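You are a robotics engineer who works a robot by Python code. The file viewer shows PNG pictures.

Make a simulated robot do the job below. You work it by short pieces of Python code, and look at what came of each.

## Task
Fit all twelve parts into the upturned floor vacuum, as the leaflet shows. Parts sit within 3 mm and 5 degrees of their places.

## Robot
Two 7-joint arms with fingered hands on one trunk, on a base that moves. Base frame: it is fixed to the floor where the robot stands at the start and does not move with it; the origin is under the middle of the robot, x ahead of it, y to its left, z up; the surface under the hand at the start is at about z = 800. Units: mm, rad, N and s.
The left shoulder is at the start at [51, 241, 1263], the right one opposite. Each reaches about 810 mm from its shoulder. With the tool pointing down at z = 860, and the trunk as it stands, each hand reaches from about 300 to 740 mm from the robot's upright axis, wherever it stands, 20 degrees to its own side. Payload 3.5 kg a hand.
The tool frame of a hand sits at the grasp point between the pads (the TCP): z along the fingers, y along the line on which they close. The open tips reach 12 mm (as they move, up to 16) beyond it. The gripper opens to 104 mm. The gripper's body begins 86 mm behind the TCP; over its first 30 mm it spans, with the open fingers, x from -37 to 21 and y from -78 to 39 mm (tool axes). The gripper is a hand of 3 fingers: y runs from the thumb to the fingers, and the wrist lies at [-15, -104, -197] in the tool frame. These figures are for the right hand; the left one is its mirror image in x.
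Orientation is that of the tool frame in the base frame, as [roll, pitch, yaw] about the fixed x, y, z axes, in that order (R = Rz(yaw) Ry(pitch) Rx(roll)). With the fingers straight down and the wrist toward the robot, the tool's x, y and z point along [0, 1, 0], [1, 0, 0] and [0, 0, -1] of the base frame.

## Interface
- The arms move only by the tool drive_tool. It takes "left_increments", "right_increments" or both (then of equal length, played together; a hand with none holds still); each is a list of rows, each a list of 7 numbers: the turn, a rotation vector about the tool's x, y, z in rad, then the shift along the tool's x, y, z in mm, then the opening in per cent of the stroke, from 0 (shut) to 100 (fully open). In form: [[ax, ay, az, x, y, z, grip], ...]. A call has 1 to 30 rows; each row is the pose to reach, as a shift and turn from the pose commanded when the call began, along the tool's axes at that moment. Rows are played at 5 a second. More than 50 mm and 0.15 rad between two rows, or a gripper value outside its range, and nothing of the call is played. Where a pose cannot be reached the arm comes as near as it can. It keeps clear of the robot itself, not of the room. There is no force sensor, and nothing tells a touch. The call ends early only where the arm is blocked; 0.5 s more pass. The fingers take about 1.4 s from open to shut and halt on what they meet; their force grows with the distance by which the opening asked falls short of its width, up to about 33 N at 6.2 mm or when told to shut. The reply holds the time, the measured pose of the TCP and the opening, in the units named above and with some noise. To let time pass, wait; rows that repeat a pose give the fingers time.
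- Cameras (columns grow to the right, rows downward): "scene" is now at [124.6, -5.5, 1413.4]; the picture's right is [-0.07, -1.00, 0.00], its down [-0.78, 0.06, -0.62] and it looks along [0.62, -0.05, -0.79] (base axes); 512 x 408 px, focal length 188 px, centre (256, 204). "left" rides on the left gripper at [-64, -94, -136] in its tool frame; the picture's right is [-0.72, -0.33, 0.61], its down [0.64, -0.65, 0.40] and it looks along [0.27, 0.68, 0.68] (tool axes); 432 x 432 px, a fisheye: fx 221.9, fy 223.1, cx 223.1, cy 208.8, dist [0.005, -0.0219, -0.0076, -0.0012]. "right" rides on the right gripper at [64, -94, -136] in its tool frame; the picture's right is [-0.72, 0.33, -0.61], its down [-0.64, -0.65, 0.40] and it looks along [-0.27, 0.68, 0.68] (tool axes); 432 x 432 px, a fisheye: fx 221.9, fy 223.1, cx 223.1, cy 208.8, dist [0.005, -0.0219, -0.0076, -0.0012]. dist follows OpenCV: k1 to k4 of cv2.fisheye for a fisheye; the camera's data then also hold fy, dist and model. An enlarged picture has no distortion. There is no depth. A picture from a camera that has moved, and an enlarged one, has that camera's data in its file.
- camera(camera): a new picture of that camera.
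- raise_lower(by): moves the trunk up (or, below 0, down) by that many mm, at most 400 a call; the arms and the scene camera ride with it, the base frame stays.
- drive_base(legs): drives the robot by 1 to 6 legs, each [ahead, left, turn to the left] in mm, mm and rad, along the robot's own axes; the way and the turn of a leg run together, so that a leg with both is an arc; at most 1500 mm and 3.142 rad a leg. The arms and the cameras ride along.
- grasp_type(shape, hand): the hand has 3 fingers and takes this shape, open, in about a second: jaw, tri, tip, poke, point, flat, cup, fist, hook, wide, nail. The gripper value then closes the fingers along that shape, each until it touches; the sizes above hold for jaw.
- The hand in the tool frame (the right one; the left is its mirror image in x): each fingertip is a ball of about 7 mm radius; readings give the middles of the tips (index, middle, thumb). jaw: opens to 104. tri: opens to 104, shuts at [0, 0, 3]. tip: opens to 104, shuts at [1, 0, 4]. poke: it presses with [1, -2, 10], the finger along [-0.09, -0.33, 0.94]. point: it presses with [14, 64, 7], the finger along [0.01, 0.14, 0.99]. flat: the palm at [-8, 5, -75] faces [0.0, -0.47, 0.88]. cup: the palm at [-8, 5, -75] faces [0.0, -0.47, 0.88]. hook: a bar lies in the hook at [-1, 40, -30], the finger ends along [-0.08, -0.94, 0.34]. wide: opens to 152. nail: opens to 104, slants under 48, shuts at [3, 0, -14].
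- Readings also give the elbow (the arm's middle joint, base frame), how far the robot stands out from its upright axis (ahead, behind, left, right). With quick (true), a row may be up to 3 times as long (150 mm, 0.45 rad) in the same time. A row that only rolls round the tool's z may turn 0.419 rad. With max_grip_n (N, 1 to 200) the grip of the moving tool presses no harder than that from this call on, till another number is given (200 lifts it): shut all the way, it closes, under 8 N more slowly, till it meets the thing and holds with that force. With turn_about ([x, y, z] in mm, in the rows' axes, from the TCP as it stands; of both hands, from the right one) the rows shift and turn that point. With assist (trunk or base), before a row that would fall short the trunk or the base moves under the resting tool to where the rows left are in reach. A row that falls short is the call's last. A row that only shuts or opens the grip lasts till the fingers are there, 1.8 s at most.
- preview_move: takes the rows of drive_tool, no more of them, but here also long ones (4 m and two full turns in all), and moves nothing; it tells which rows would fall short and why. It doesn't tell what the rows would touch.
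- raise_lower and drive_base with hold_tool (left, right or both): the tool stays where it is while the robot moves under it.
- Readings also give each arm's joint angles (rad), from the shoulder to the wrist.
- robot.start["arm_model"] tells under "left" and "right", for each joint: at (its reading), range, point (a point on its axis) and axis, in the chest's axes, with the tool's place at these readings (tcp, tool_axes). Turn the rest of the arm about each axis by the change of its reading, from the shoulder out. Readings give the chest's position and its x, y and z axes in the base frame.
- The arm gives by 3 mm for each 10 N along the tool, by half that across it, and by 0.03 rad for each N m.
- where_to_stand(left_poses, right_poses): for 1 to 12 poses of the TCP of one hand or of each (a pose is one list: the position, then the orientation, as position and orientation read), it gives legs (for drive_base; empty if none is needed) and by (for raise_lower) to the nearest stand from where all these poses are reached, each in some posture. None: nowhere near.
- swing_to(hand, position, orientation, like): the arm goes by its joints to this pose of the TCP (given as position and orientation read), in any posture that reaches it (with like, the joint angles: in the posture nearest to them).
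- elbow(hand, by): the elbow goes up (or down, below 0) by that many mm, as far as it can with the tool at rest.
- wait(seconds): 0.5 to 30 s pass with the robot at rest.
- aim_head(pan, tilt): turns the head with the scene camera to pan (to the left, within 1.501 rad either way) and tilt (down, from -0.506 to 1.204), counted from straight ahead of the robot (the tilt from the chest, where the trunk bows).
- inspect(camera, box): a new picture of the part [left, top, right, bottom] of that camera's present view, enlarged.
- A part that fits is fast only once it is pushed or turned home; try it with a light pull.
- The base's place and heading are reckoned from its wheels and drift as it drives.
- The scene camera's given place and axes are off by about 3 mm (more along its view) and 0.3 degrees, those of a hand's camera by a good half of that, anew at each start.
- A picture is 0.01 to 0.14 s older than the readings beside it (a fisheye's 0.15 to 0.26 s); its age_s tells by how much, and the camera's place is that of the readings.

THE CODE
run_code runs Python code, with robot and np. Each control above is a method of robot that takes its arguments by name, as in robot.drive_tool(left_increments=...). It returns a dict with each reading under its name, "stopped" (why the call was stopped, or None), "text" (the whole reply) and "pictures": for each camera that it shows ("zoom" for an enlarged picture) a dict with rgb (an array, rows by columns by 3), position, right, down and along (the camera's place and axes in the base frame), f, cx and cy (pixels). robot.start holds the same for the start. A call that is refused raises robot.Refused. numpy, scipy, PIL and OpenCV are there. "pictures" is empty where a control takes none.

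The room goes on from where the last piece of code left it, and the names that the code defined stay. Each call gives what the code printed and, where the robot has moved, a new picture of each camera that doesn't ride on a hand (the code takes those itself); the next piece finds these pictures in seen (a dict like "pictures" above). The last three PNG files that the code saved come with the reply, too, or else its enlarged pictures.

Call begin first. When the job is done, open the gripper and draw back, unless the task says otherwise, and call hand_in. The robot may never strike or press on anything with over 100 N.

Request:
begin()

```text
The code runs in /workdir/runs/start0.
t: 0.0
left_position: [485.0, 131.1, 1057.9]
left_orientation: [-3.14, 0.001, 1.571]
left_opening: 103.9
left_shape: jaw
left_fingertips: [[-5.6, 58.1, 3.2], [10.6, 58.9, 3.5], [0.2, -59.4, 1.5]]
left_joint angles: [0.773, 0.22, -0.511, 2.08, 0.236, -2.0, 0.613]
left_elbow: [259.5, 293.3, 1048.9]
right_position: [429.2, -197.6, 1024.3]
right_orientation: [3.14, -0.002, 1.571]
right_opening: 103.7
right_shape: jaw
right_fingertips: [[6.3, 57.7, 2.6], [-11.2, 59.3, 3.9], [-0.5, -59.7, 1.8]]
right_joint angles: [0.457, 0.236, -0.244, 2.342, 0.169, -2.011, 0.375]
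right_elbow: [183.6, -306.1, 997.9]
trunk travel left (down, up): [-359.0, 395.0]
robot x, y, heading: [0.1, 3.9, -0.003]
stands out: [561.0, 240.0, 358.0, 365.0]
chest position: [29.6, 0.4, 1264.7]
chest axes: [[0.9964, 0.0, -0.085], [0.0, 1.0, 0.0], [0.085, 0.0, 0.9964]]
head pan, tilt: [-0.073, 0.904]
at 0 s; pictures: scene
```

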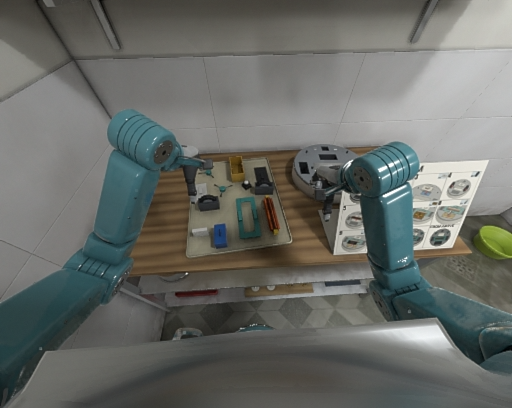

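```python
from PIL import Image
import cv2
print(robot.start.keys())
print(robot.start['arm_model'])
def save(p,name,scale=1):
    im=Image.fromarray(np.asarray(p['rgb']).astype('uint8'))
    if scale!=1: im=im.resize((int(im.width*scale),int(im.height*scale)),Image.LANCZOS)
    im.save(name)
r=robot.inspect(camera='scene',box=[170,140,310,265]); save(r['pictures']['zoom'],'a.png'); print(r['text'])
print({k:(v if k!='rgb' else v.shape) for k,v in r['pictures']['zoom'].items()})
r=robot.inspect(camera='scene',box=[320,150,500,270]); save(r['pictures']['zoom'],'b.png')
r=robot.inspect(camera='scene',box=[280,135,380,215]); save(r['pictures']['zoom'],'c.png')
```

```text
dict_keys(['stopped', 'text', 't', 'left_position', 'left_orientation', 'left_opening', 'left_shape', 'left_fingertips', 'left_joint angles', 'left_elbow', 'right_position', 'right_orientation', 'right_opening', 'right_shape', 'right_fingertips', 'right_joint angles', 'right_elbow', 'trunk travel left (down, up)', 'robot x, y, heading', 'stands out', 'chest position', 'chest axes', 'head pan, tilt', 'pictures', 'arm_model'])
{'left': {'at': [0.7737, 0.22061, -0.51051, 2.08113, 0.23492, -1.99927, 0.61261], 'range': [[-1.15192, 2.96706], [-0.40143, 2.56563], [-2.56563, 2.56563], [0.03491, 2.51327], [-2.86234, 2.86234], [-2.00713, 2.00713], [-3.00197, 3.00197]], 'point': [[20.0, 173.5, 0.0], [20.0, 240.5, 0.0], [81.7, 260.3, -63.1], [245.7, 292.8, -195.2], [297.3, 245.0, -133.4], [349.7, 146.0, 19.2], [386.4, 146.0, -21.7]], 'axis': [[0.0, -1.0, 0.0], [0.7153, 0.0, 0.6988], [-0.6819, -0.2189, 0.6979], [-0.2161, -0.8513, -0.4781], [-0.2767, 0.523, -0.8062], [-0.4281, -0.8182, -0.3838], [-0.6676, 0.0, 0.7445]], 'slides': [False, False, False, False, False, False, False], 'tcp': [470.5, 130.9, -168.4], 'tool_axes':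 [[0.0, 1.0, 0.0], [0.9964, 0.0, 0.0851], [0.0851, 0.0, -0.9964]]}, 'right': {'at': [0.4564, 0.23597, -0.2447, 2.34276, 0.16982, -2.0101, 0.37507], 'range': [[-1.15192, 2.96706], [-0.40143, 2.56563], [-2.56563, 2.56563], [0.03491, 2.51327], [-2.86234, 2.86234], [-2.00713, 2.00713], [-3.00197, 3.00197]], 'point': [[20.0, -173.5, 0.0], [20.0, -240.5, 0.0], [58.8, -261.7, -79.0], [175.0, -304.3, -252.4], [232.3, -274.8, -184.5], [297.3, -212.0, -18.2], [334.0, -212.0, -59.1]], 'axis': [[0.0, -1.0, 0.0], [-0.8976, 0.0, -0.4408], [0.4285, -0.2339, -0.8727], [0.1174, -0.9433, 0.3104], [0.343, 0.3319, 0.8787], [0.2733, -0.9303, 0.2447], [0.6675, 0.0003, -0.7446]], 'slides': [False, False, False, False, False, False, False], 'tcp': [418.1, -196.8, -205.8], 'tool_axes': [[-0.0005, 1.0, -0.0001], [0.9964, 0.0005, 0.085], [0.085, 0.0, -0.9964]]}}
3.26 times; it has an f, cx and cy of its own
{'position': array([ 124.6,   -5.5, 1413.4]), 'right': array([-0.0735, -0.9973,  0.    ]), 'down': array([-0.7842,  0.0578, -0.6178]), 'along': array([ 0.6161, -0.0454, -0.7863]), 'f': 614.3, 'cx': 308.2, 'cy': 208.9, 'age_s': 0.098, 'rgb': (408, 512, 3)}
at 0 s; pictures: a.png, b.png, c.png
```

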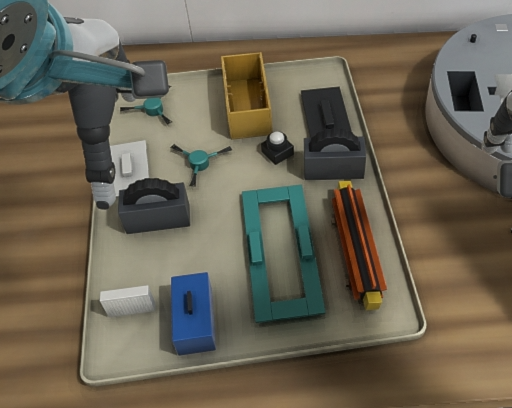

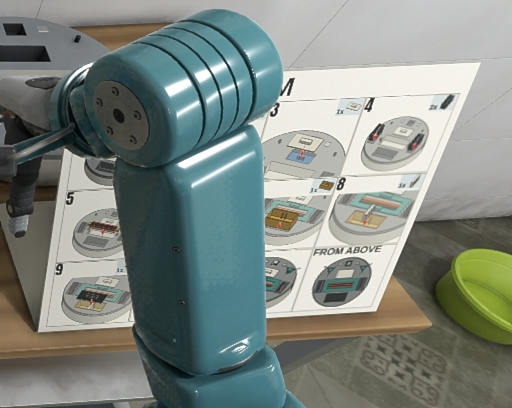

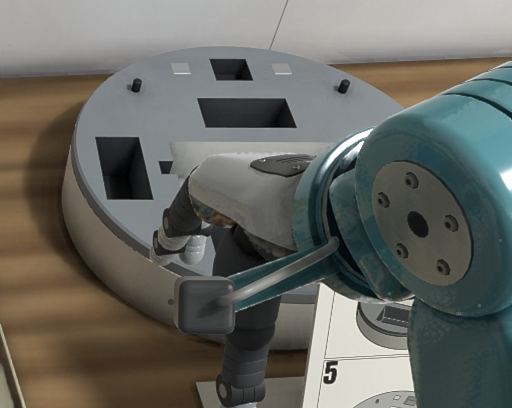

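```python
from scipy.spatial.transform import Rotation as Rot
import time
def Rm(o): return Rot.from_euler('xyz',o).as_matrix()
def rpy(R): return Rot.from_matrix(R).as_euler('xyz')
ST=dict(robot.start)
def upd(r):
    for k,v in r.items():
        if k not in('pictures','text'): ST[k]=v
    return r
def pose(h): return np.array(ST[h+'_position'],float),Rm(ST[h+'_orientation'])
def ray(p,u,v):
    if 'dist' in p and p.get('dist') is not None:
        K=np.array([[p['f'],0,p['cx']],[0,p.get('fy',p['f']),p['cy']],[0,0,1.]])
        q=cv2.fisheye.undistortPoints(np.array([[[u,v]]],float),K,np.array(p['dist'],float))[0,0]
    else: q=((u-p['cx'])/p['f'],(v-p['cy'])/p['f'])
    d=q[0]*np.array(p['right'])+q[1]*np.array(p['down'])+np.array(p['along'])
    return np.array(p['position'],float),d/np.linalg.norm(d)
def bp(p,u,v,z):
    o,d=ray(p,u,v); return o+d*(z-o[2])/d[2]
def proj(p,X):
    X=np.atleast_2d(np.array(X,float))-np.array(p['position'])
    c=np.stack([X@np.array(p['right']),X@np.array(p['down']),X@np.array(p['along'])],1)
    if 'dist' in p and p.get('dist') is not None:
        r=np.hypot(c[:,0],c[:,1]); th=np.arctan2(r,c[:,2]); k=p['dist']
        td=th*(1+k[0]*th**2+k[1]*th**4+k[2]*th**6+k[3]*th**8)
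        s=td/np.maximum(r,1e-9)
        return np.stack([p['cx']+p['f']*c[:,0]*s,p['cy']+p.get('fy',p['f'])*c[:,1]*s],1)
    return np.stack([p['cx']+p['f']*c[:,0]/c[:,2],p['cy']+p['f']*c[:,1]/c[:,2]],1)
def tri(obs):
    A=np.zeros((3,3));b=np.zeros(3)
    rs=[ray(*o) for o in obs]
    for o,d in rs:
        M=np.eye(3)-np.outer(d,d);A+=M;b+=M@o
    X=np.linalg.solve(A,b)
    return X,[float(np.linalg.norm(np.cross(X-o,d))) for o,d in rs]
def cam(c):
    r=robot.camera(camera=c); return r['pictures'][c]
def zoom(c,box):
    return robot.inspect(camera=c,box=[int(b) for b in box])['pictures']['zoom']
np.set_printoptions(precision=2,suppress=True)
r=robot.camera(camera='left'); print(r['text']); pl=r['pictures']['left']; save(pl,'a.png',2)
print({k:(v if k!='rgb' else v.shape) for k,v in pl.items()})
pr=cam('right'); save(pr,'b.png',2)
s0=robot.start['pictures']['scene']
for n,(u,v) in dict(trayNL=(187,257),trayNR=(292,241),trayFR=(267,157),vac=(325,170),leafBL=(333,255),leafBR=(453,248),tabNL=(130,275),tabNR=(470,252),tabF=(280,151)).items(): print(n,bp(s0,u,v,800))
```

```text
taken
{'position': array([ 392.1,   66.2, 1193.6]), 'right': array([-0.33, -0.72, -0.61]), 'down': array([-0.65,  0.64, -0.4 ]), 'along': array([ 0.68,  0.27, -0.68]), 'f': 221.9, 'cx': 223.1, 'cy': 208.8, 'fy': 223.1, 'dist': array([ 0.01, -0.02, -0.01, -0.  ]), 'model': 'fisheye', 'age_s': 0.204, 'rgb': (432, 432, 3)}
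trayNL [394.29 209.46 800.  ]
trayNR [ 427.24 -157.41  800.  ]
trayFR [ 908.46 -120.15  800.  ]
vac [ 789.04 -388.7   800.  ]
leafBL [ 364.84 -287.06  800.  ]
leafBR [ 359.1  -714.52  800.  ]
tabNL [346.92 382.08 800.  ]
tabNR [ 340.69 -762.4   800.  ]
tabF [ 953.63 -194.69  800.  ]
at 0 s; pictures: a.png, b.png
```

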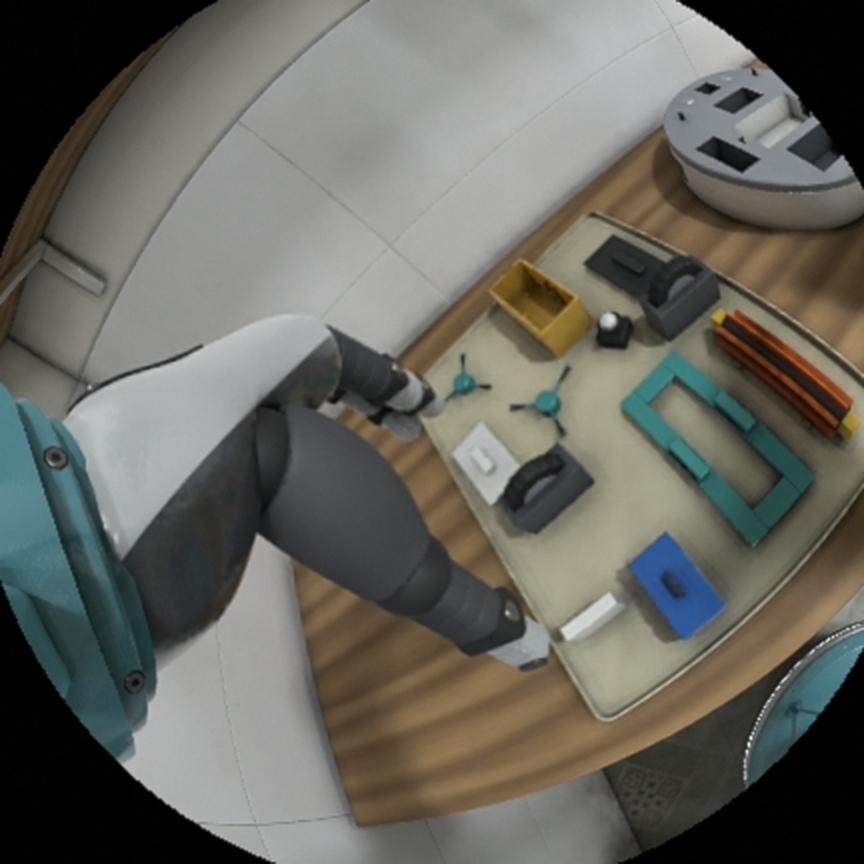

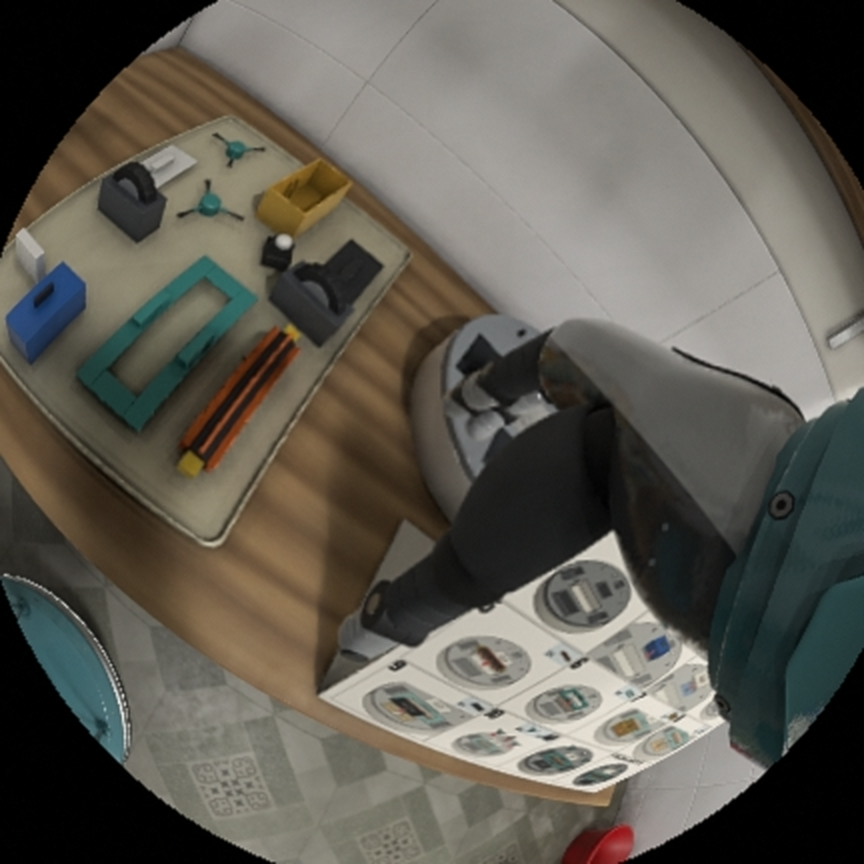

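```python
o,d=ray(s0,488,160)
for y in(-700,-715,-730): print(o+d*(y-o[1])/d[1])
print(tri([(s0,333,255),(pr,320/2,693/2)]))
print(tri([(s0,453,248),(pr,592/2,792/2)]))
print(bp(pr,403/2,520/2,800))
print(tri([(s0,292,241),(pr,215/2,545/2)]))
print(tri([(s0,187,257),(pl,603/2,720/2)]))
print(tri([(s0,267,157),(pl,594/2,212/2),(pr,411/2,255/2)]))
R0=np.array([[0,1,0],[1,0,0],[0,0,-1.]])
def rows_to(h,P,R,grip,step=40,rstep=0.12,frm=None,n=None):
    p0,Ra=frm if frm is not None else pose(h)
    dp=Ra.T@(np.array(P,float)-p0); rv=Rot.from_matrix(Ra.T@R).as_rotvec()
    if n is None: n=int(max(1,np.ceil(np.linalg.norm(dp)/step),np.ceil(np.linalg.norm(rv)/rstep)))
    return [list(rv*(i+1)/n)+list(dp*(i+1)/n)+[grip] for i in range(n)]
for P in ([450,-50,1150],[550,-100,1100],[800,-400,950],[800,0,850],[700,-400,900]):
    print(P,robot.preview_move(right_increments=rows_to('right',P,R0,100))['text'])
```

```text
[ 506.72 -700.   1067.39]
[ 514.97 -715.   1059.91]
[ 523.22 -730.   1052.44]
(array([ 365.51, -286.21,  798.14]), [1.5619746782712902, 1.5619746782715018])
(array([ 358.93, -718.09,  793.38]), [3.2562991674181925, 3.2562991674181303])
[ 552.94 -282.85  800.  ]
(array([ 414.73, -148.66,  828.46]), [2.2741261240261594, 2.2741261240261297])
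(array([385.19, 205.05, 822.34]), [3.2413001750529578, 3.2413001750530426])
(array([ 877.41, -113.27,  819.44]), [4.6567376341976825, 2.820239942067441, 2.1377825699836337])
[450, -50, 1150] every row is in reach
right fingertips at the last pose, as now bent (base frame): [[509.0, -43.0, 1147.0], [510.0, -60.0, 1146.0], [392.0, -49.0, 1148.0]]
[550, -100, 1100] every row is in reach
right fingertips at the last pose, as now bent (base frame): [[609.0, -93.0, 1096.0], [610.0, -110.0, 1095.0], [492.0, -99.0, 1098.0]]
[800, -400, 950] right hand would fall short: row 9, 10, 11 (row 9: the arm is stretched; short by 21.0 mm and 0.0 rad; no clear posture reaches the last pose from here; it does with the base 100.0 mm ahead and 0.0 to the left and the trunk moved by -150.0; with assist the robot looks for a place from which the rows are in reach)
right fingertips at the last pose, as now bent (base frame): [[858.0, -393.0, 947.0], [859.0, -410.0, 946.0], [741.0, -399.0, 948.0]]
[800, 0, 850] right hand would fall short: row 9, 10, 11, 12 (row 9: the arm is stretched; short by 23.0 mm and 0.0 rad; the last pose is in reach with the trunk moved by -350.0 mm; with assist the robot looks for a place from which the rows are in reach)
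right fingertips at the last pose, as now bent (base frame): [[858.0, 7.0, 846.0], [859.0, -10.0, 845.0], [741.0, 1.0, 847.0]]
[700, -400, 900] right hand would fall short: row 10 (row 10: the arm is stretched; short by 14.0 mm and 0.0 rad; the last pose is in reach with the trunk moved by -150.0 mm; with assist the robot looks for a place from which the rows are in reach)
right fingertips at the last pose, as now bent (base frame): [[758.0, -393.0, 897.0], [759.0, -410.0, 896.0], [641.0, -399.0, 898.0]]
at 0 s; pictures: scene
```

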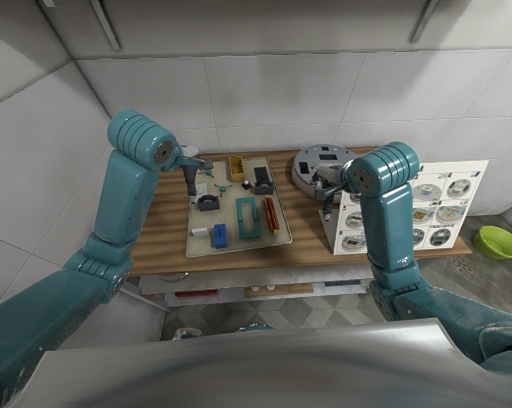

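```python
print(tri([(s0,117,48),(pl,103/2,287/2)]))
print(tri([(s0,413,41),(pr,831/2,341/2)]))
print(tri([(s0,204,57),(pl,241/2,123/2)]))
print(tri([(s0,358,53),(pr,779/2,270/2)]))
CMD={}
def drive(h,rows,**kw):
    r=robot.drive_tool(**{h+'_increments':[[float(x) for x in row] for row in rows]},**kw); upd(r)
    if r['stopped']: print('STOPPED',r['stopped'], r['text'][:600])
    return r
def move(h,P,R=None,grip=None,step=40,rstep=0.12,**kw):
    if R is None: R=pose(h)[1]
    if grip is None: grip=GR[h]
    GR[h]=grip
    rows=rows_to(h,P,R,grip,step,rstep)
    r=drive(h,rows,**kw)
    p,Ra=pose(h)
    print(h,'at',p,'err',p-np.array(P),'rot err',np.degrees(Rot.from_matrix(Ra@R.T).as_rotvec()),'open',ST[h+'_opening'])
    return r
GR={'left':100,'right':100}
r=move('right',[430,-60,1130],R0)
print(r['text'])
```

```text
(array([ 943.96,  394.58, 1242.9 ]), [0.8580895899875519, 0.858089589987455])
(array([ 947.79, -623.26, 1245.99]), [0.7409963434779919, 0.7409963434777815])
(array([ 963.47,  122.17, 1209.84]), [3.412593640285132, 3.4125936402851553])
(array([ 948.92, -451.41, 1212.68]), [12.007502585617269, 12.007502585617312])
right at [ 431.6  -58.2 1128.5] err [ 1.6  1.8 -1.5] rot err [-0.06  0.15  0.13] open 103.7
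t: 1.5
left_position: [484.9, 131.1, 1057.9]
left_orientation: [-3.14, 0.001, 1.571]
left_opening: 103.9
left_shape: jaw
left_fingertips: [[-5.6, 58.1, 3.2], [10.6, 58.9, 3.5], [0.2, -59.4, 1.5]]
left_joint angles: [0.773, 0.22, -0.511, 2.08, 0.234, -2.0, 0.613]
left_elbow: [259.5, 293.3, 1048.9]
right_position: [431.6, -58.2, 1128.5]
right_orientation: [-3.139, 0.001, 1.573]
right_opening: 103.7
right_shape: jaw
right_fingertips: [[6.3, 57.7, 2.6], [-11.2, 59.3, 3.9], [-0.5, -59.7, 1.8]]
right_joint angles: [1.414, 0.37, -1.096, 2.14, 0.866, -2.009, 1.401]
right_elbow: [336.4, -324.5, 1205.3]
right joints allow a turn about the tool's z of: [2.269, -4.014]
trunk travel left (down, up): [-359.0, 395.0]
robot x, y, heading: [0.1, 3.9, -0.003]
stands out: [561.0, 240.0, 358.0, 393.0]
chest position: [29.5, 0.4, 1264.7]
chest axes: [[0.9964, -0.0001, -0.085], [0.0001, 1.0, 0.0], [0.085, 0.0, 0.9964]]
head pan, tilt: [-0.073, 0.904]
at 2 s; pictures: scene
```

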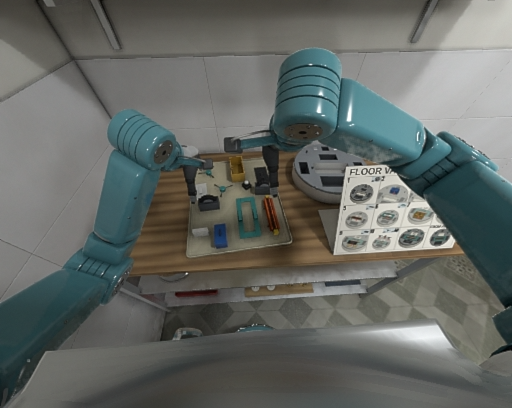

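```python
save(zoom('scene',[330,160,420,232]),'a.png',2)
save(zoom('scene',[330,195,410,259]),'b.png',2)
save(zoom('scene',[385,195,465,259]),'c.png',2)
```

```text
at 2 s; pictures: a.png, b.png, c.png
```

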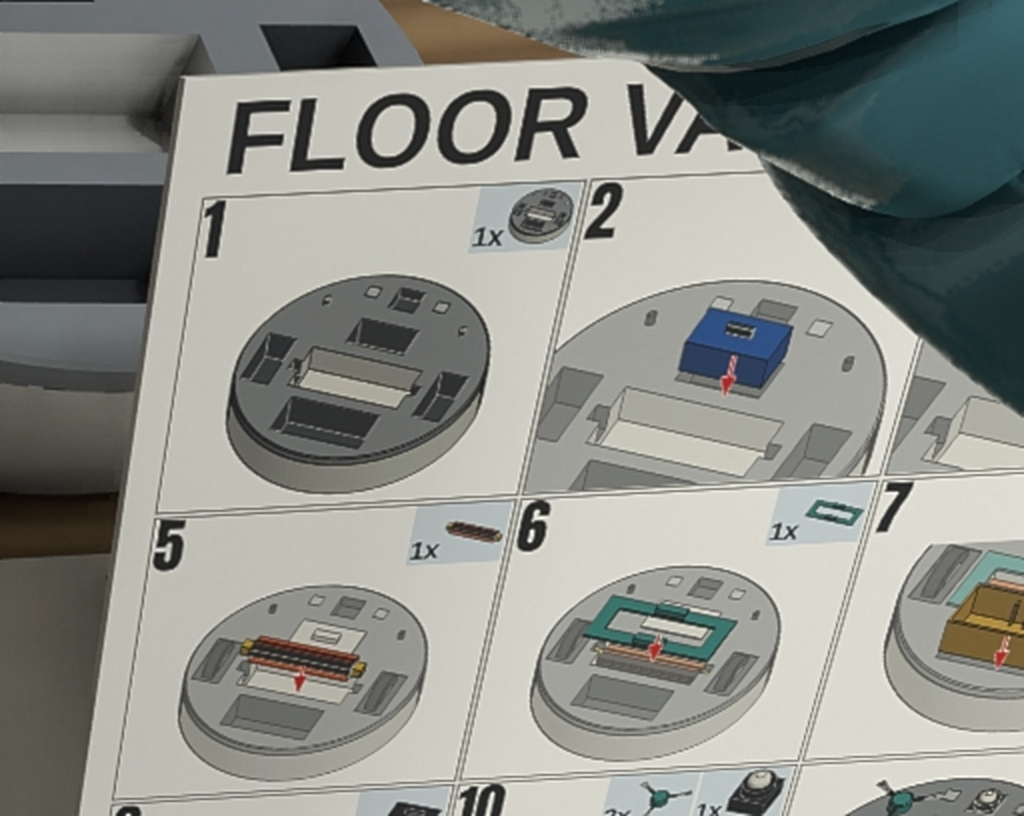

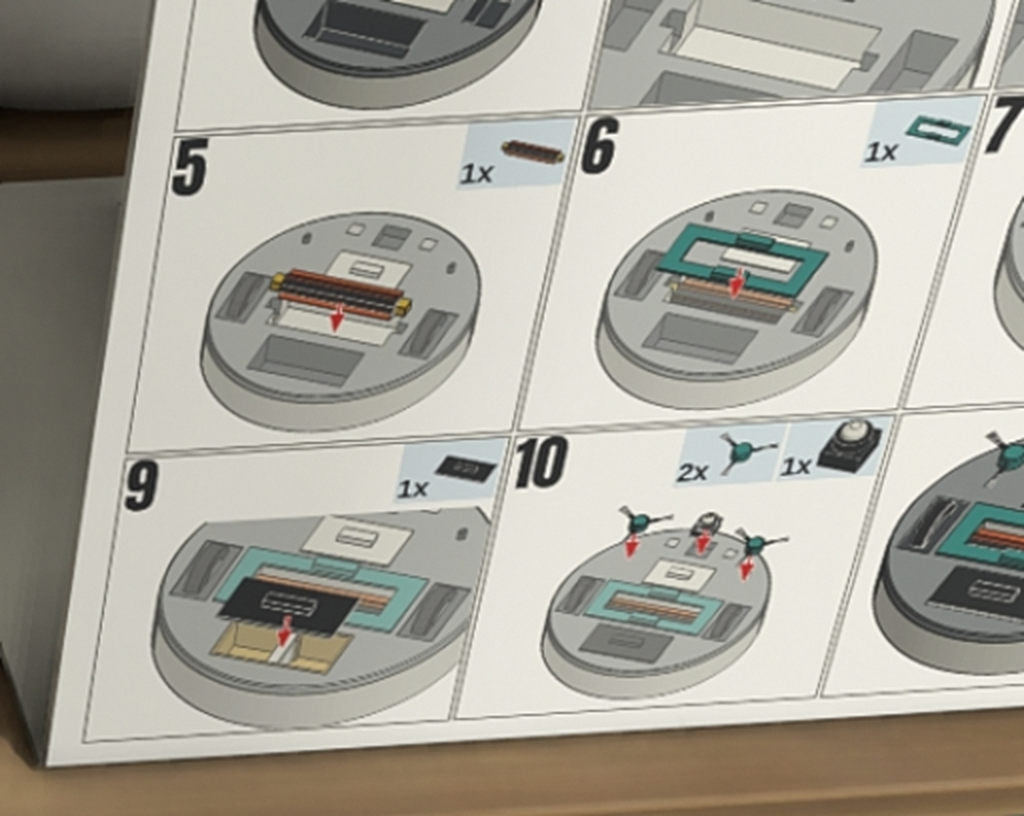

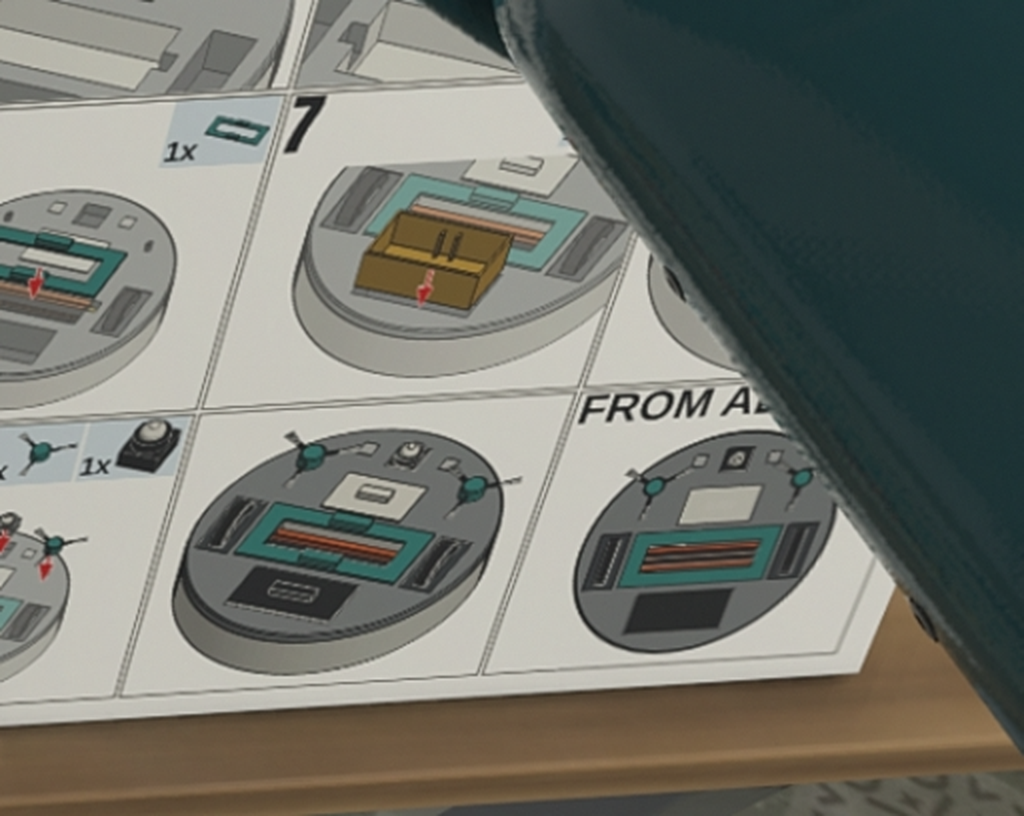

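```python
zv=zoom('scene',[285,135,375,207]); save(zv,'a.png',2)
zt=zoom('scene',[185,150,255,206]); save(zt,'b.png',2)
zt2=zoom('scene',[185,185,295,260]); save(zt2,'c.png',2)
```

```text
at 2 s; pictures: a.png, b.png, c.png
```

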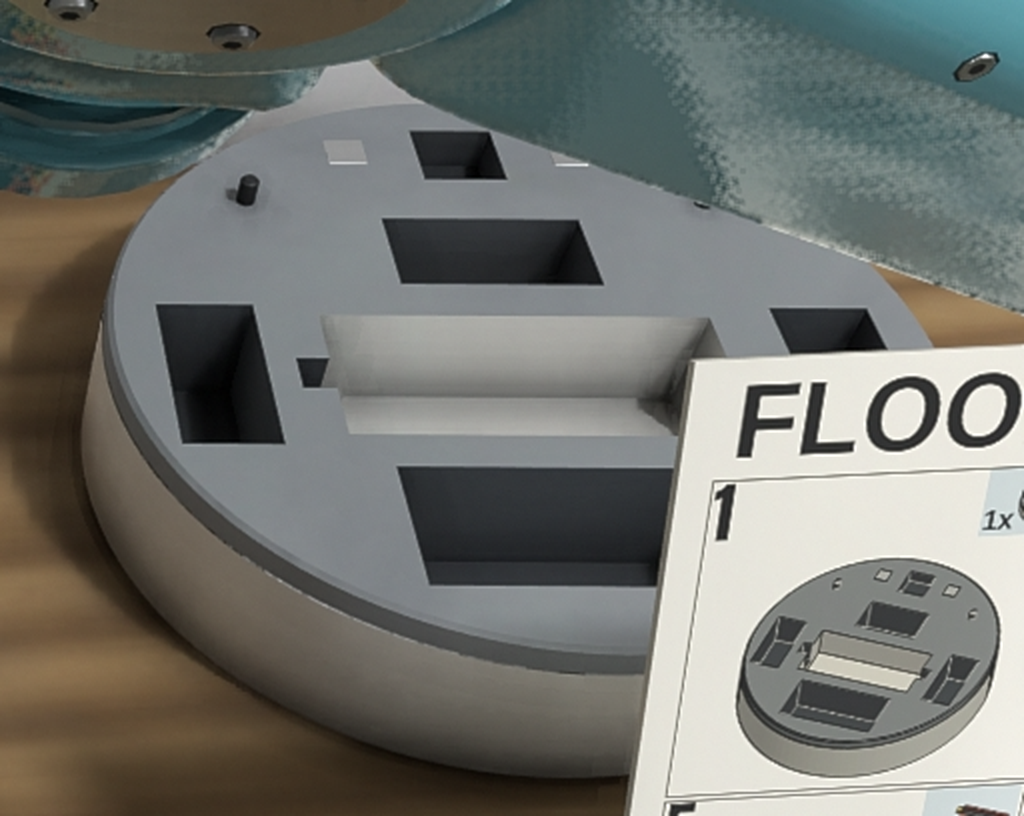

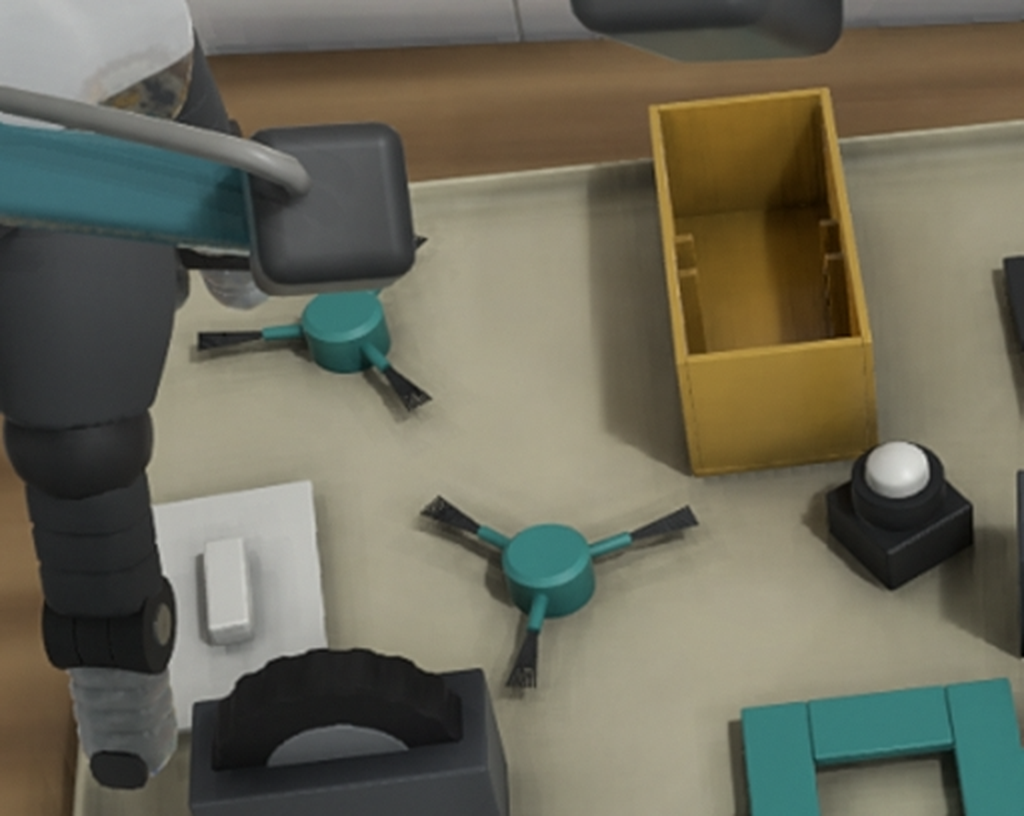

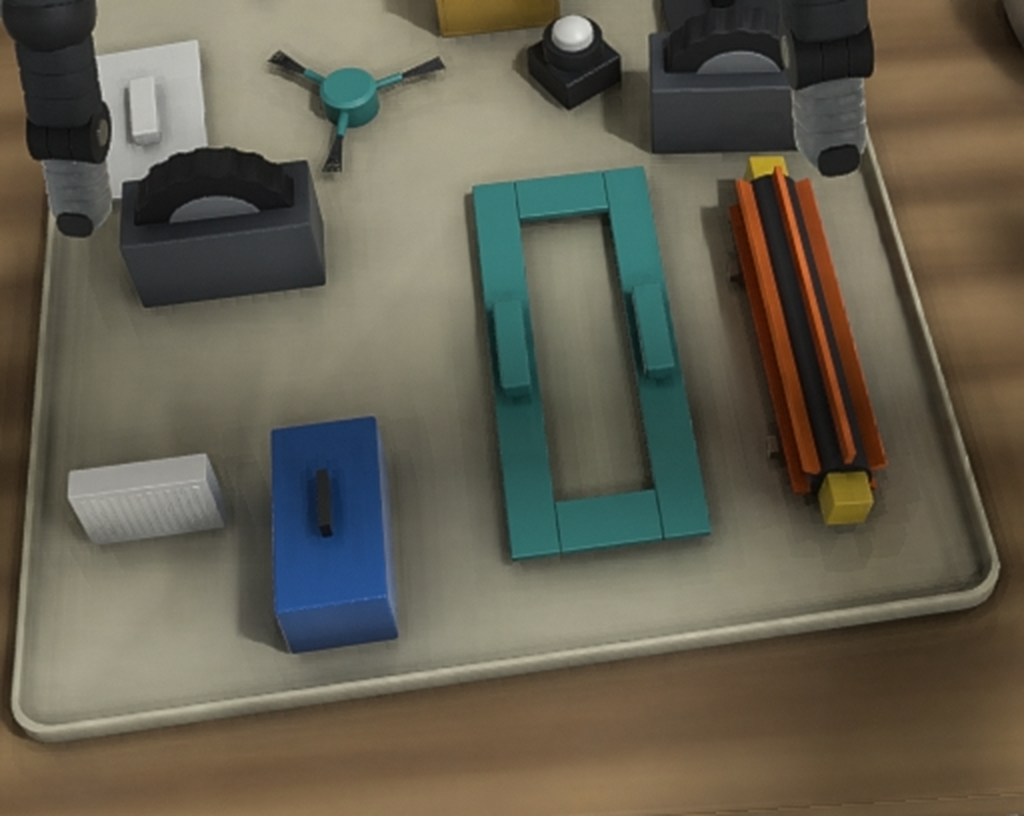

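```python
r=move('right',[430,-150,1010],R0)
print(ST['right_elbow'])
save(zoom('scene',[410,165,485,225]),'a.png',2)
```

```text
right at [ 428.6 -150.8 1010.4] err [-1.4 -0.8  0.4] rot err [0.06 0.03 0.13] open 103.7
[265.8, -436.9, 1181.8]
at 3 s; pictures: scene, a.png
```

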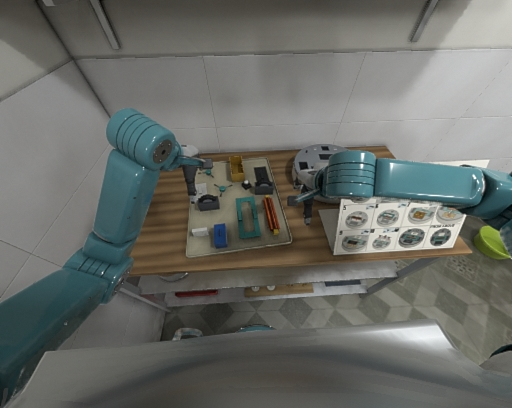

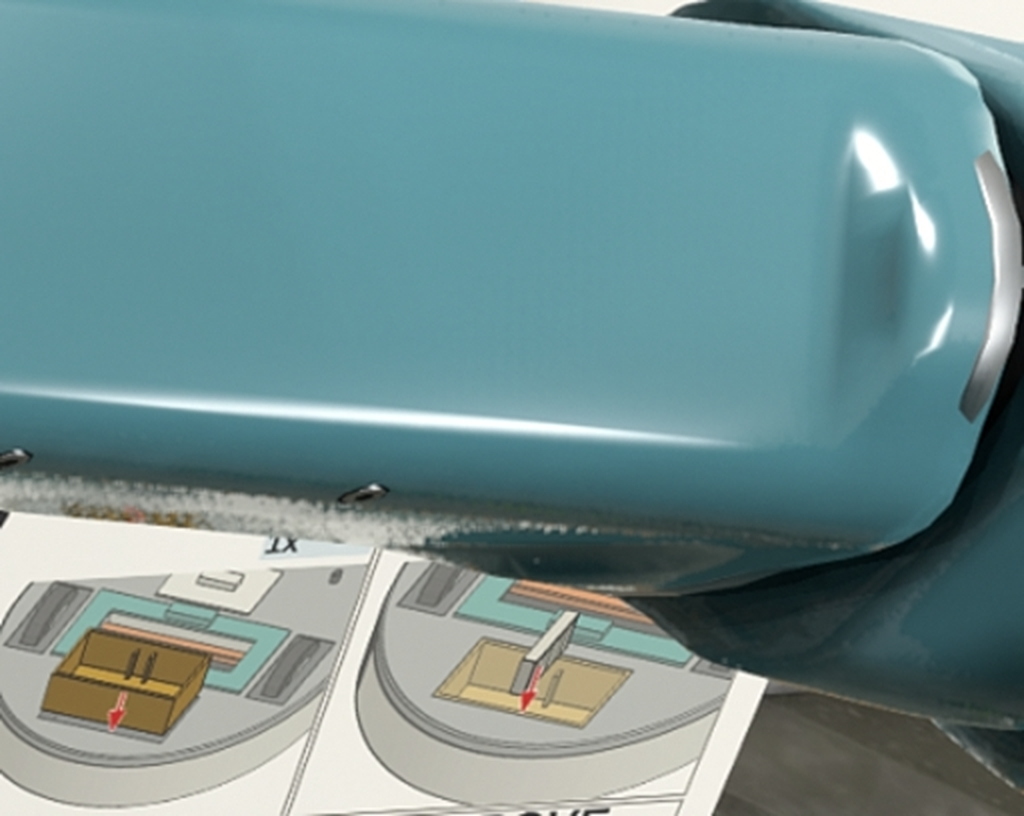

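```python
r=upd(robot.elbow(hand='right',by=-200)); print(r['stopped'],ST['right_elbow'],ST['right_position'])
save(zoom('scene',[410,165,485,225]),'a.png',2)
save(zoom('scene',[415,200,475,255]),'b.png',2)
```

```text
None [180.7, -270.0, 992.2] [428.1, -151.2, 1010.2]
at 5 s; pictures: scene, a.png, b.png
```

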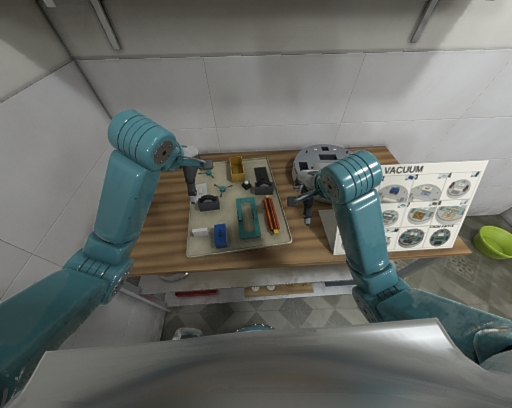

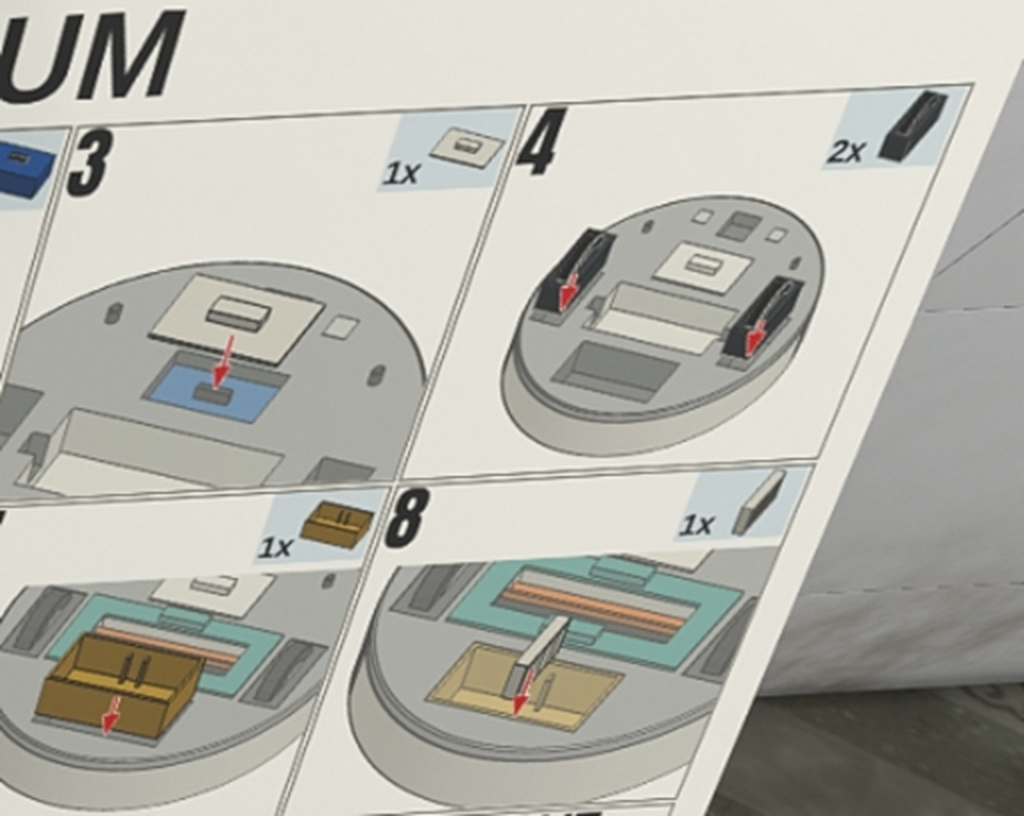

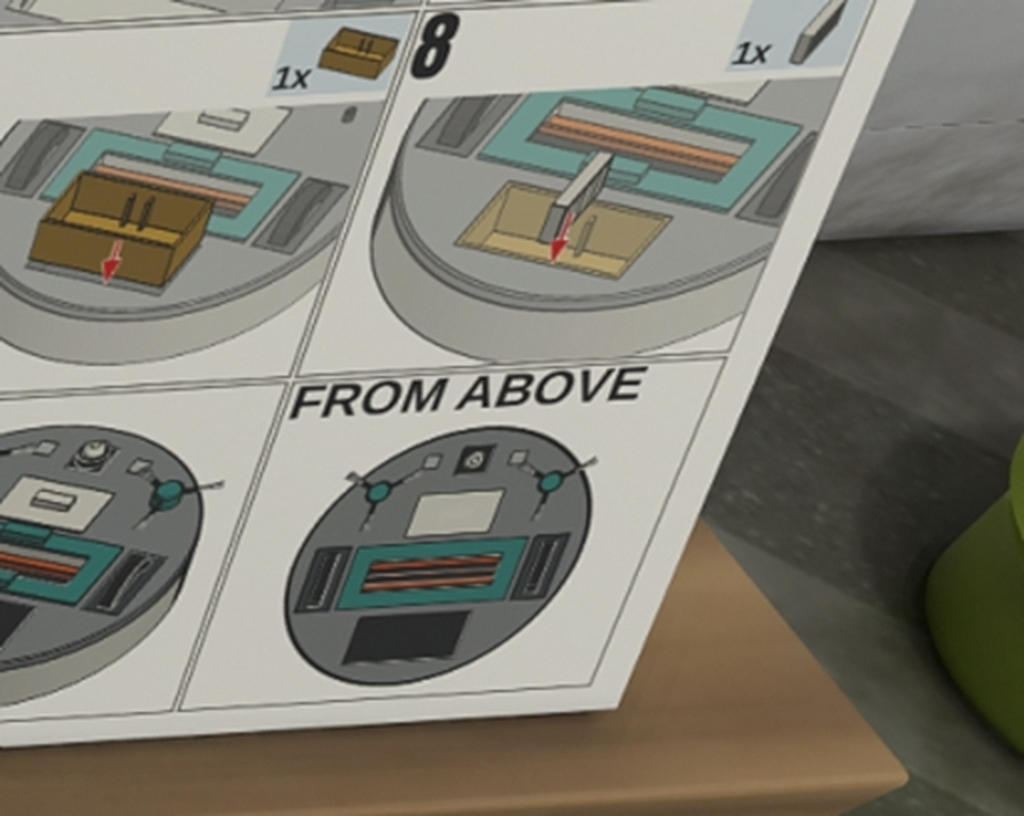

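```python
zl=zoom('left',[325,20,432,127]); save(zl,'a.png',2)
print({k:(v if k!='rgb' else v.shape) for k,v in zl.items()})
pr=cam('right'); save(pr,'b.png',2)
save(zoom('scene',[130,240,400,350]),'c.png',2)
```

```text
{'position': array([ 392.2,   65.9, 1193.5]), 'right': array([-0.33, -0.72, -0.61]), 'down': array([-0.65,  0.64, -0.4 ]), 'along': array([ 0.68,  0.27, -0.68]), 'f': 250.0, 'cx': -104.3, 'cy': 535.9, 'age_s': 0.191, 'rgb': (432, 432, 3)}
at 5 s; pictures: a.png, b.png, c.png
```

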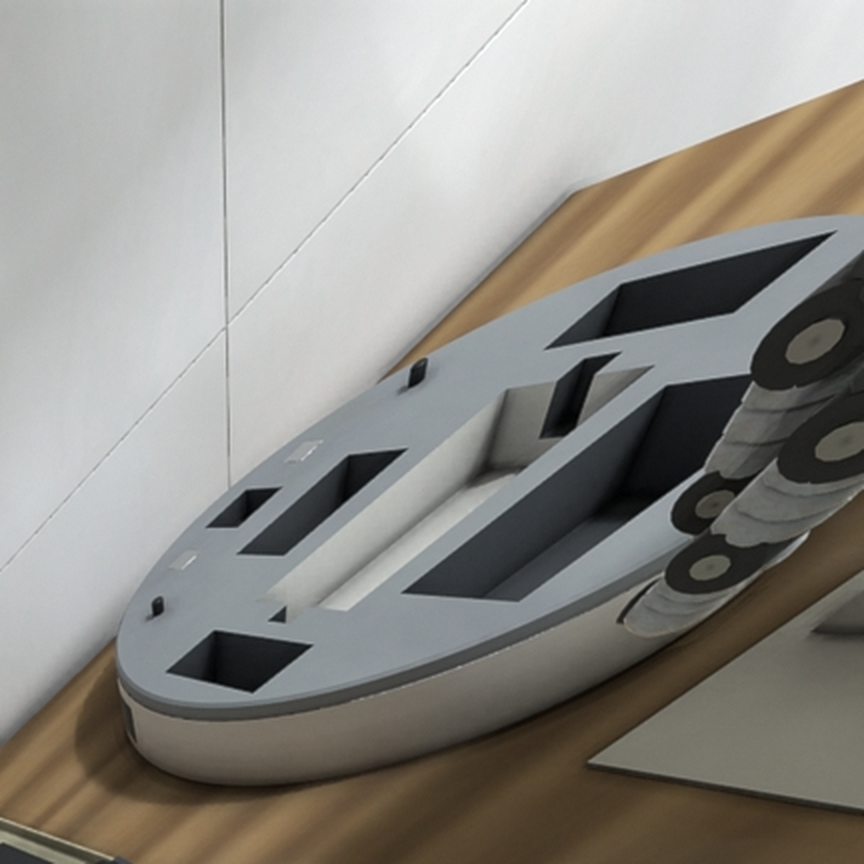

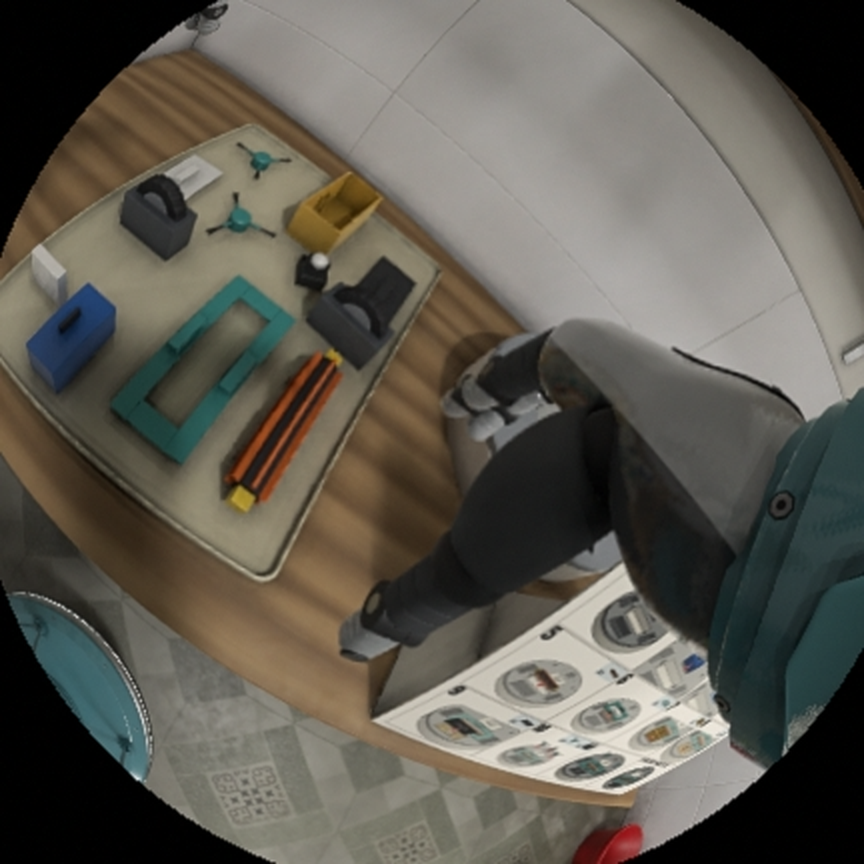

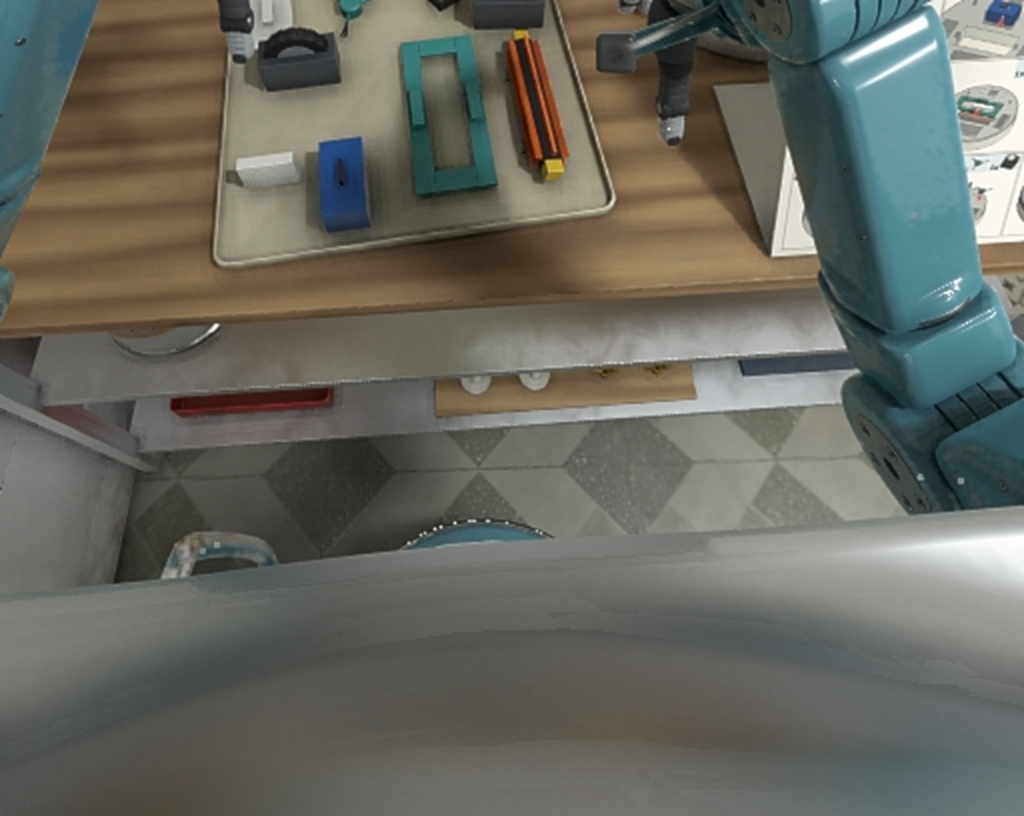

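```python
pairs={'wlFL':((156,305),(167,671)),'wlFR':((251,305),(216,630)),'wlNR':((285,443),(313,644)),'wlNL':((183,443),(254,692)),
'batFL':((382,219),(239,552)),'batFR':((580,220),(347,455)),'batNR':((604,284),(407,449)),'batNL':((402,283),(286,555)),
'binFL':((397,466),(402,593)),'binNL':((429,585),(521,600)),'casFL':((409,131),(206,527)),'casFR':((489,131),(245,489)),'casNR':((508,179),(280,487)),'casNL':((425,178),(240,526)),'wrFL':((770,309),(545,349)),'wrFR':((866,309),(620,284))}
for k,(a,b) in pairs.items():
    X,e=tri([(zv,a[0]/2,a[1]/2),(zl,b[0]/2,b[1]/2)]); print(k,X,np.round(e,1), bp(zv,a[0]/2,a[1]/2,875), bp(zl,b[0]/2,b[1]/2,875))
```

```text
wlFL [ 770.23 -242.19  872.71] [0.4 0.4] [ 768.07 -241.32  875.  ] [ 766.95 -239.71  875.  ]
wlFR [ 766.18 -278.75  873.3 ] [0.8 0.8] [ 765.34 -278.21  875.  ] [ 763.03 -276.27  875.  ]
wlNR [ 689.19 -272.73  872.9 ] [0.4 0.4] [ 687.52 -271.88  875.  ] [ 686.74 -270.16  875.  ]
wlNL [ 692.01 -235.33  872.66] [0.5 0.5] [ 690.27 -234.57  875.  ] [ 689.14 -232.7   875.  ]
batFL [ 814.16 -344.06  874.65] [0.4 0.4] [ 814.35 -344.01  875.  ] [ 813.04 -343.22  875.  ]
batFR [ 812.74 -426.82  870.94] [0.1 0.1] [ 807.82 -423.75  875.  ] [ 807.2  -420.45  875.  ]
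batNR [ 769.86 -421.27  872.39] [0.6 0.6] [ 767.67 -419.63  875.  ] [ 765.88 -416.61  875.  ]
batNL [ 774.53 -341.12  873.46] [0.9 0.9] [ 774.12 -340.63  875.  ] [ 771.27 -338.25  875.  ]
binFL [ 672.25 -309.43  873.96] [1. 1.] [ 672.58 -309.41  875.  ] [ 670.07 -307.2   875.  ]
binNL [ 611.86 -302.79  875.84] [0.7 0.7] [ 613.57 -303.71  875.  ] [ 611.61 -302.98  875.  ]
casFL [ 874.22 -373.21  872.87] [0.5 0.5] [ 872.06 -371.96  875.  ] [ 870.18 -369.83  875.  ]
casFR [ 873.83 -407.9   872.  ] [0.1 0.1] [ 869.57 -405.64  875.  ] [ 869.44 -403.54  875.  ]
casNR [ 842.89 -406.67  870.49] [0.2 0.2] [ 836.54 -403.22  875.  ] [ 837.01 -400.33  875.  ]
casNL [ 839.65 -369.53  874.06] [0.8 0.8] [ 839.72 -369.27  875.  ] [ 836.97 -367.46  875.  ]
wrFL [ 748.31 -479.24  873.89] [0.7 0.7] [ 748.14 -478.79  875.  ] [ 745.98 -476.36  875.  ]
wrFR [ 745.98 -516.79  873.64] [0.6 0.6] [ 745.39 -515.99  875.  ] [ 743.51 -513.38  875.  ]
at 5 s; pictures: none, as the robot has not moved
```

```python
AM=robot.start['arm_model']
def chest(): return np.array(ST['chest position'],float),np.array(ST['chest axes'],float).T
def fk(h,q,ch=None):
    m=AM[h]; R=np.eye(3); t=np.zeros(3); pts=[];axs=[]
    for i in range(7):
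        p=np.array(m['point'][i]); a=np.array(m['axis'][i]); a=a/np.linalg.norm(a)
        pts.append(R@p+t); axs.append(R@a)
        Ri=Rot.from_rotvec(a*(q[i]-m['at'][i])).as_matrix()
        t=t+R@(p-Ri@p); R=R@Ri
    P=R@np.array(m['tcp'])+t; Rt=R@np.array(m['tool_axes']).T
    c,C=ch if ch is not None else chest()
    return C@P+c,C@Rt,np.array(pts)@C.T+c,np.array(axs)@C.T
for h in('left','right'):
    P,R,pts,axs=fk(h,ST[h+'_joint angles']); print(P,ST[h+'_position'],'\n',pts,ST[h+'_elbow'])
    print('upper',np.linalg.norm(pts[3]-pts[1]),'fore',np.linalg.norm(pts[5]-pts[3]), 'wrist in tool',R.T@(pts[5]-P),R.T@(pts[6]-P),R.T@axs[6])
zc=zoom('scene',[130,240,400,350])
for n,(u,v,z) in dict(leg=(155,468,0),base=(480,520,300),base2=(480,520,600),wheel=(220,535,150)).items(): print(n,bp(zc,u/2,v/2,z))
def yawR(a):  # a: direction (deg) of tool y (thumb->fingers) in the base frame, fingers down
    a=np.radians(a); y=np.array([np.cos(a),np.sin(a),0]); z=np.array([0,0,-1.]); return np.stack([np.cross(y,z),y,z],1)
def PP(P,a): return [float(x) for x in list(P)+list(rpy(yawR(a)))]
poses=[PP((793,-383,880),-5),PP((709,-495,890),-95),PP((720,-376,870),-5),PP((637,-370,880),-95),PP((820,-480,890),-50),PP((800,40,850),0),PP((680,190,815),-90),PP((450,100,840),-90),PP((450,170,830),0),PP((800,-100,815),-90)]
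print(robot.where_to_stand(left_poses=poses)['text'])
```

```text
[ 485.36  130.99 1056.46] [485.1, 130.9, 1057.9] 
 [[  50.73  173.1  1263.84]
 [  50.73  240.1  1263.85]
 [ 106.65  260.04 1195.62]
 [ 258.44  292.84 1049.71]
 [ 315.35  244.99 1106.61]
 [ 381.16  145.78 1253.79]
 [ 414.2   145.86 1209.88]] [260.5, 292.3, 1050.1]
upper 302.95014374238053 fore 279.8828295270567 wrist in tool [  15.1  -104.4  -197.21] [  15.1   -71.31 -153.33] [ 0.  -0.6 -0.8]
[ 429.79 -151.7  1010.98] [428.1, -151.2, 1010.2] 
 [[  50.73 -173.9  1263.77]
 [  50.73 -240.9  1263.76]
 [  82.36 -252.92 1179.79]
 [ 181.61 -270.49  992.1 ]
 [ 244.34 -234.47 1051.52]
 [ 325.74 -166.68 1208.38]
 [ 358.75 -166.72 1164.44]] [180.7, -270.0, 992.2]
upper 302.9876457516006 fore 279.8673946745912 wrist in tool [ -15.16 -104.43 -197.19] [ -15.17  -71.34 -153.32] [0.  0.6 0.8]
leg [378.27 539.57   0.  ]
base [231.38 -16.48 300.  ]
base2 [202.59 -13.63 600.  ]
wheel [255.38 367.74 150.  ]
legs: [[75.0, -75.0, 0.0], [0.0, 0.0, -1.047]]
by: -200.0
at 5 s; pictures: scene, 031_zoom.png
```

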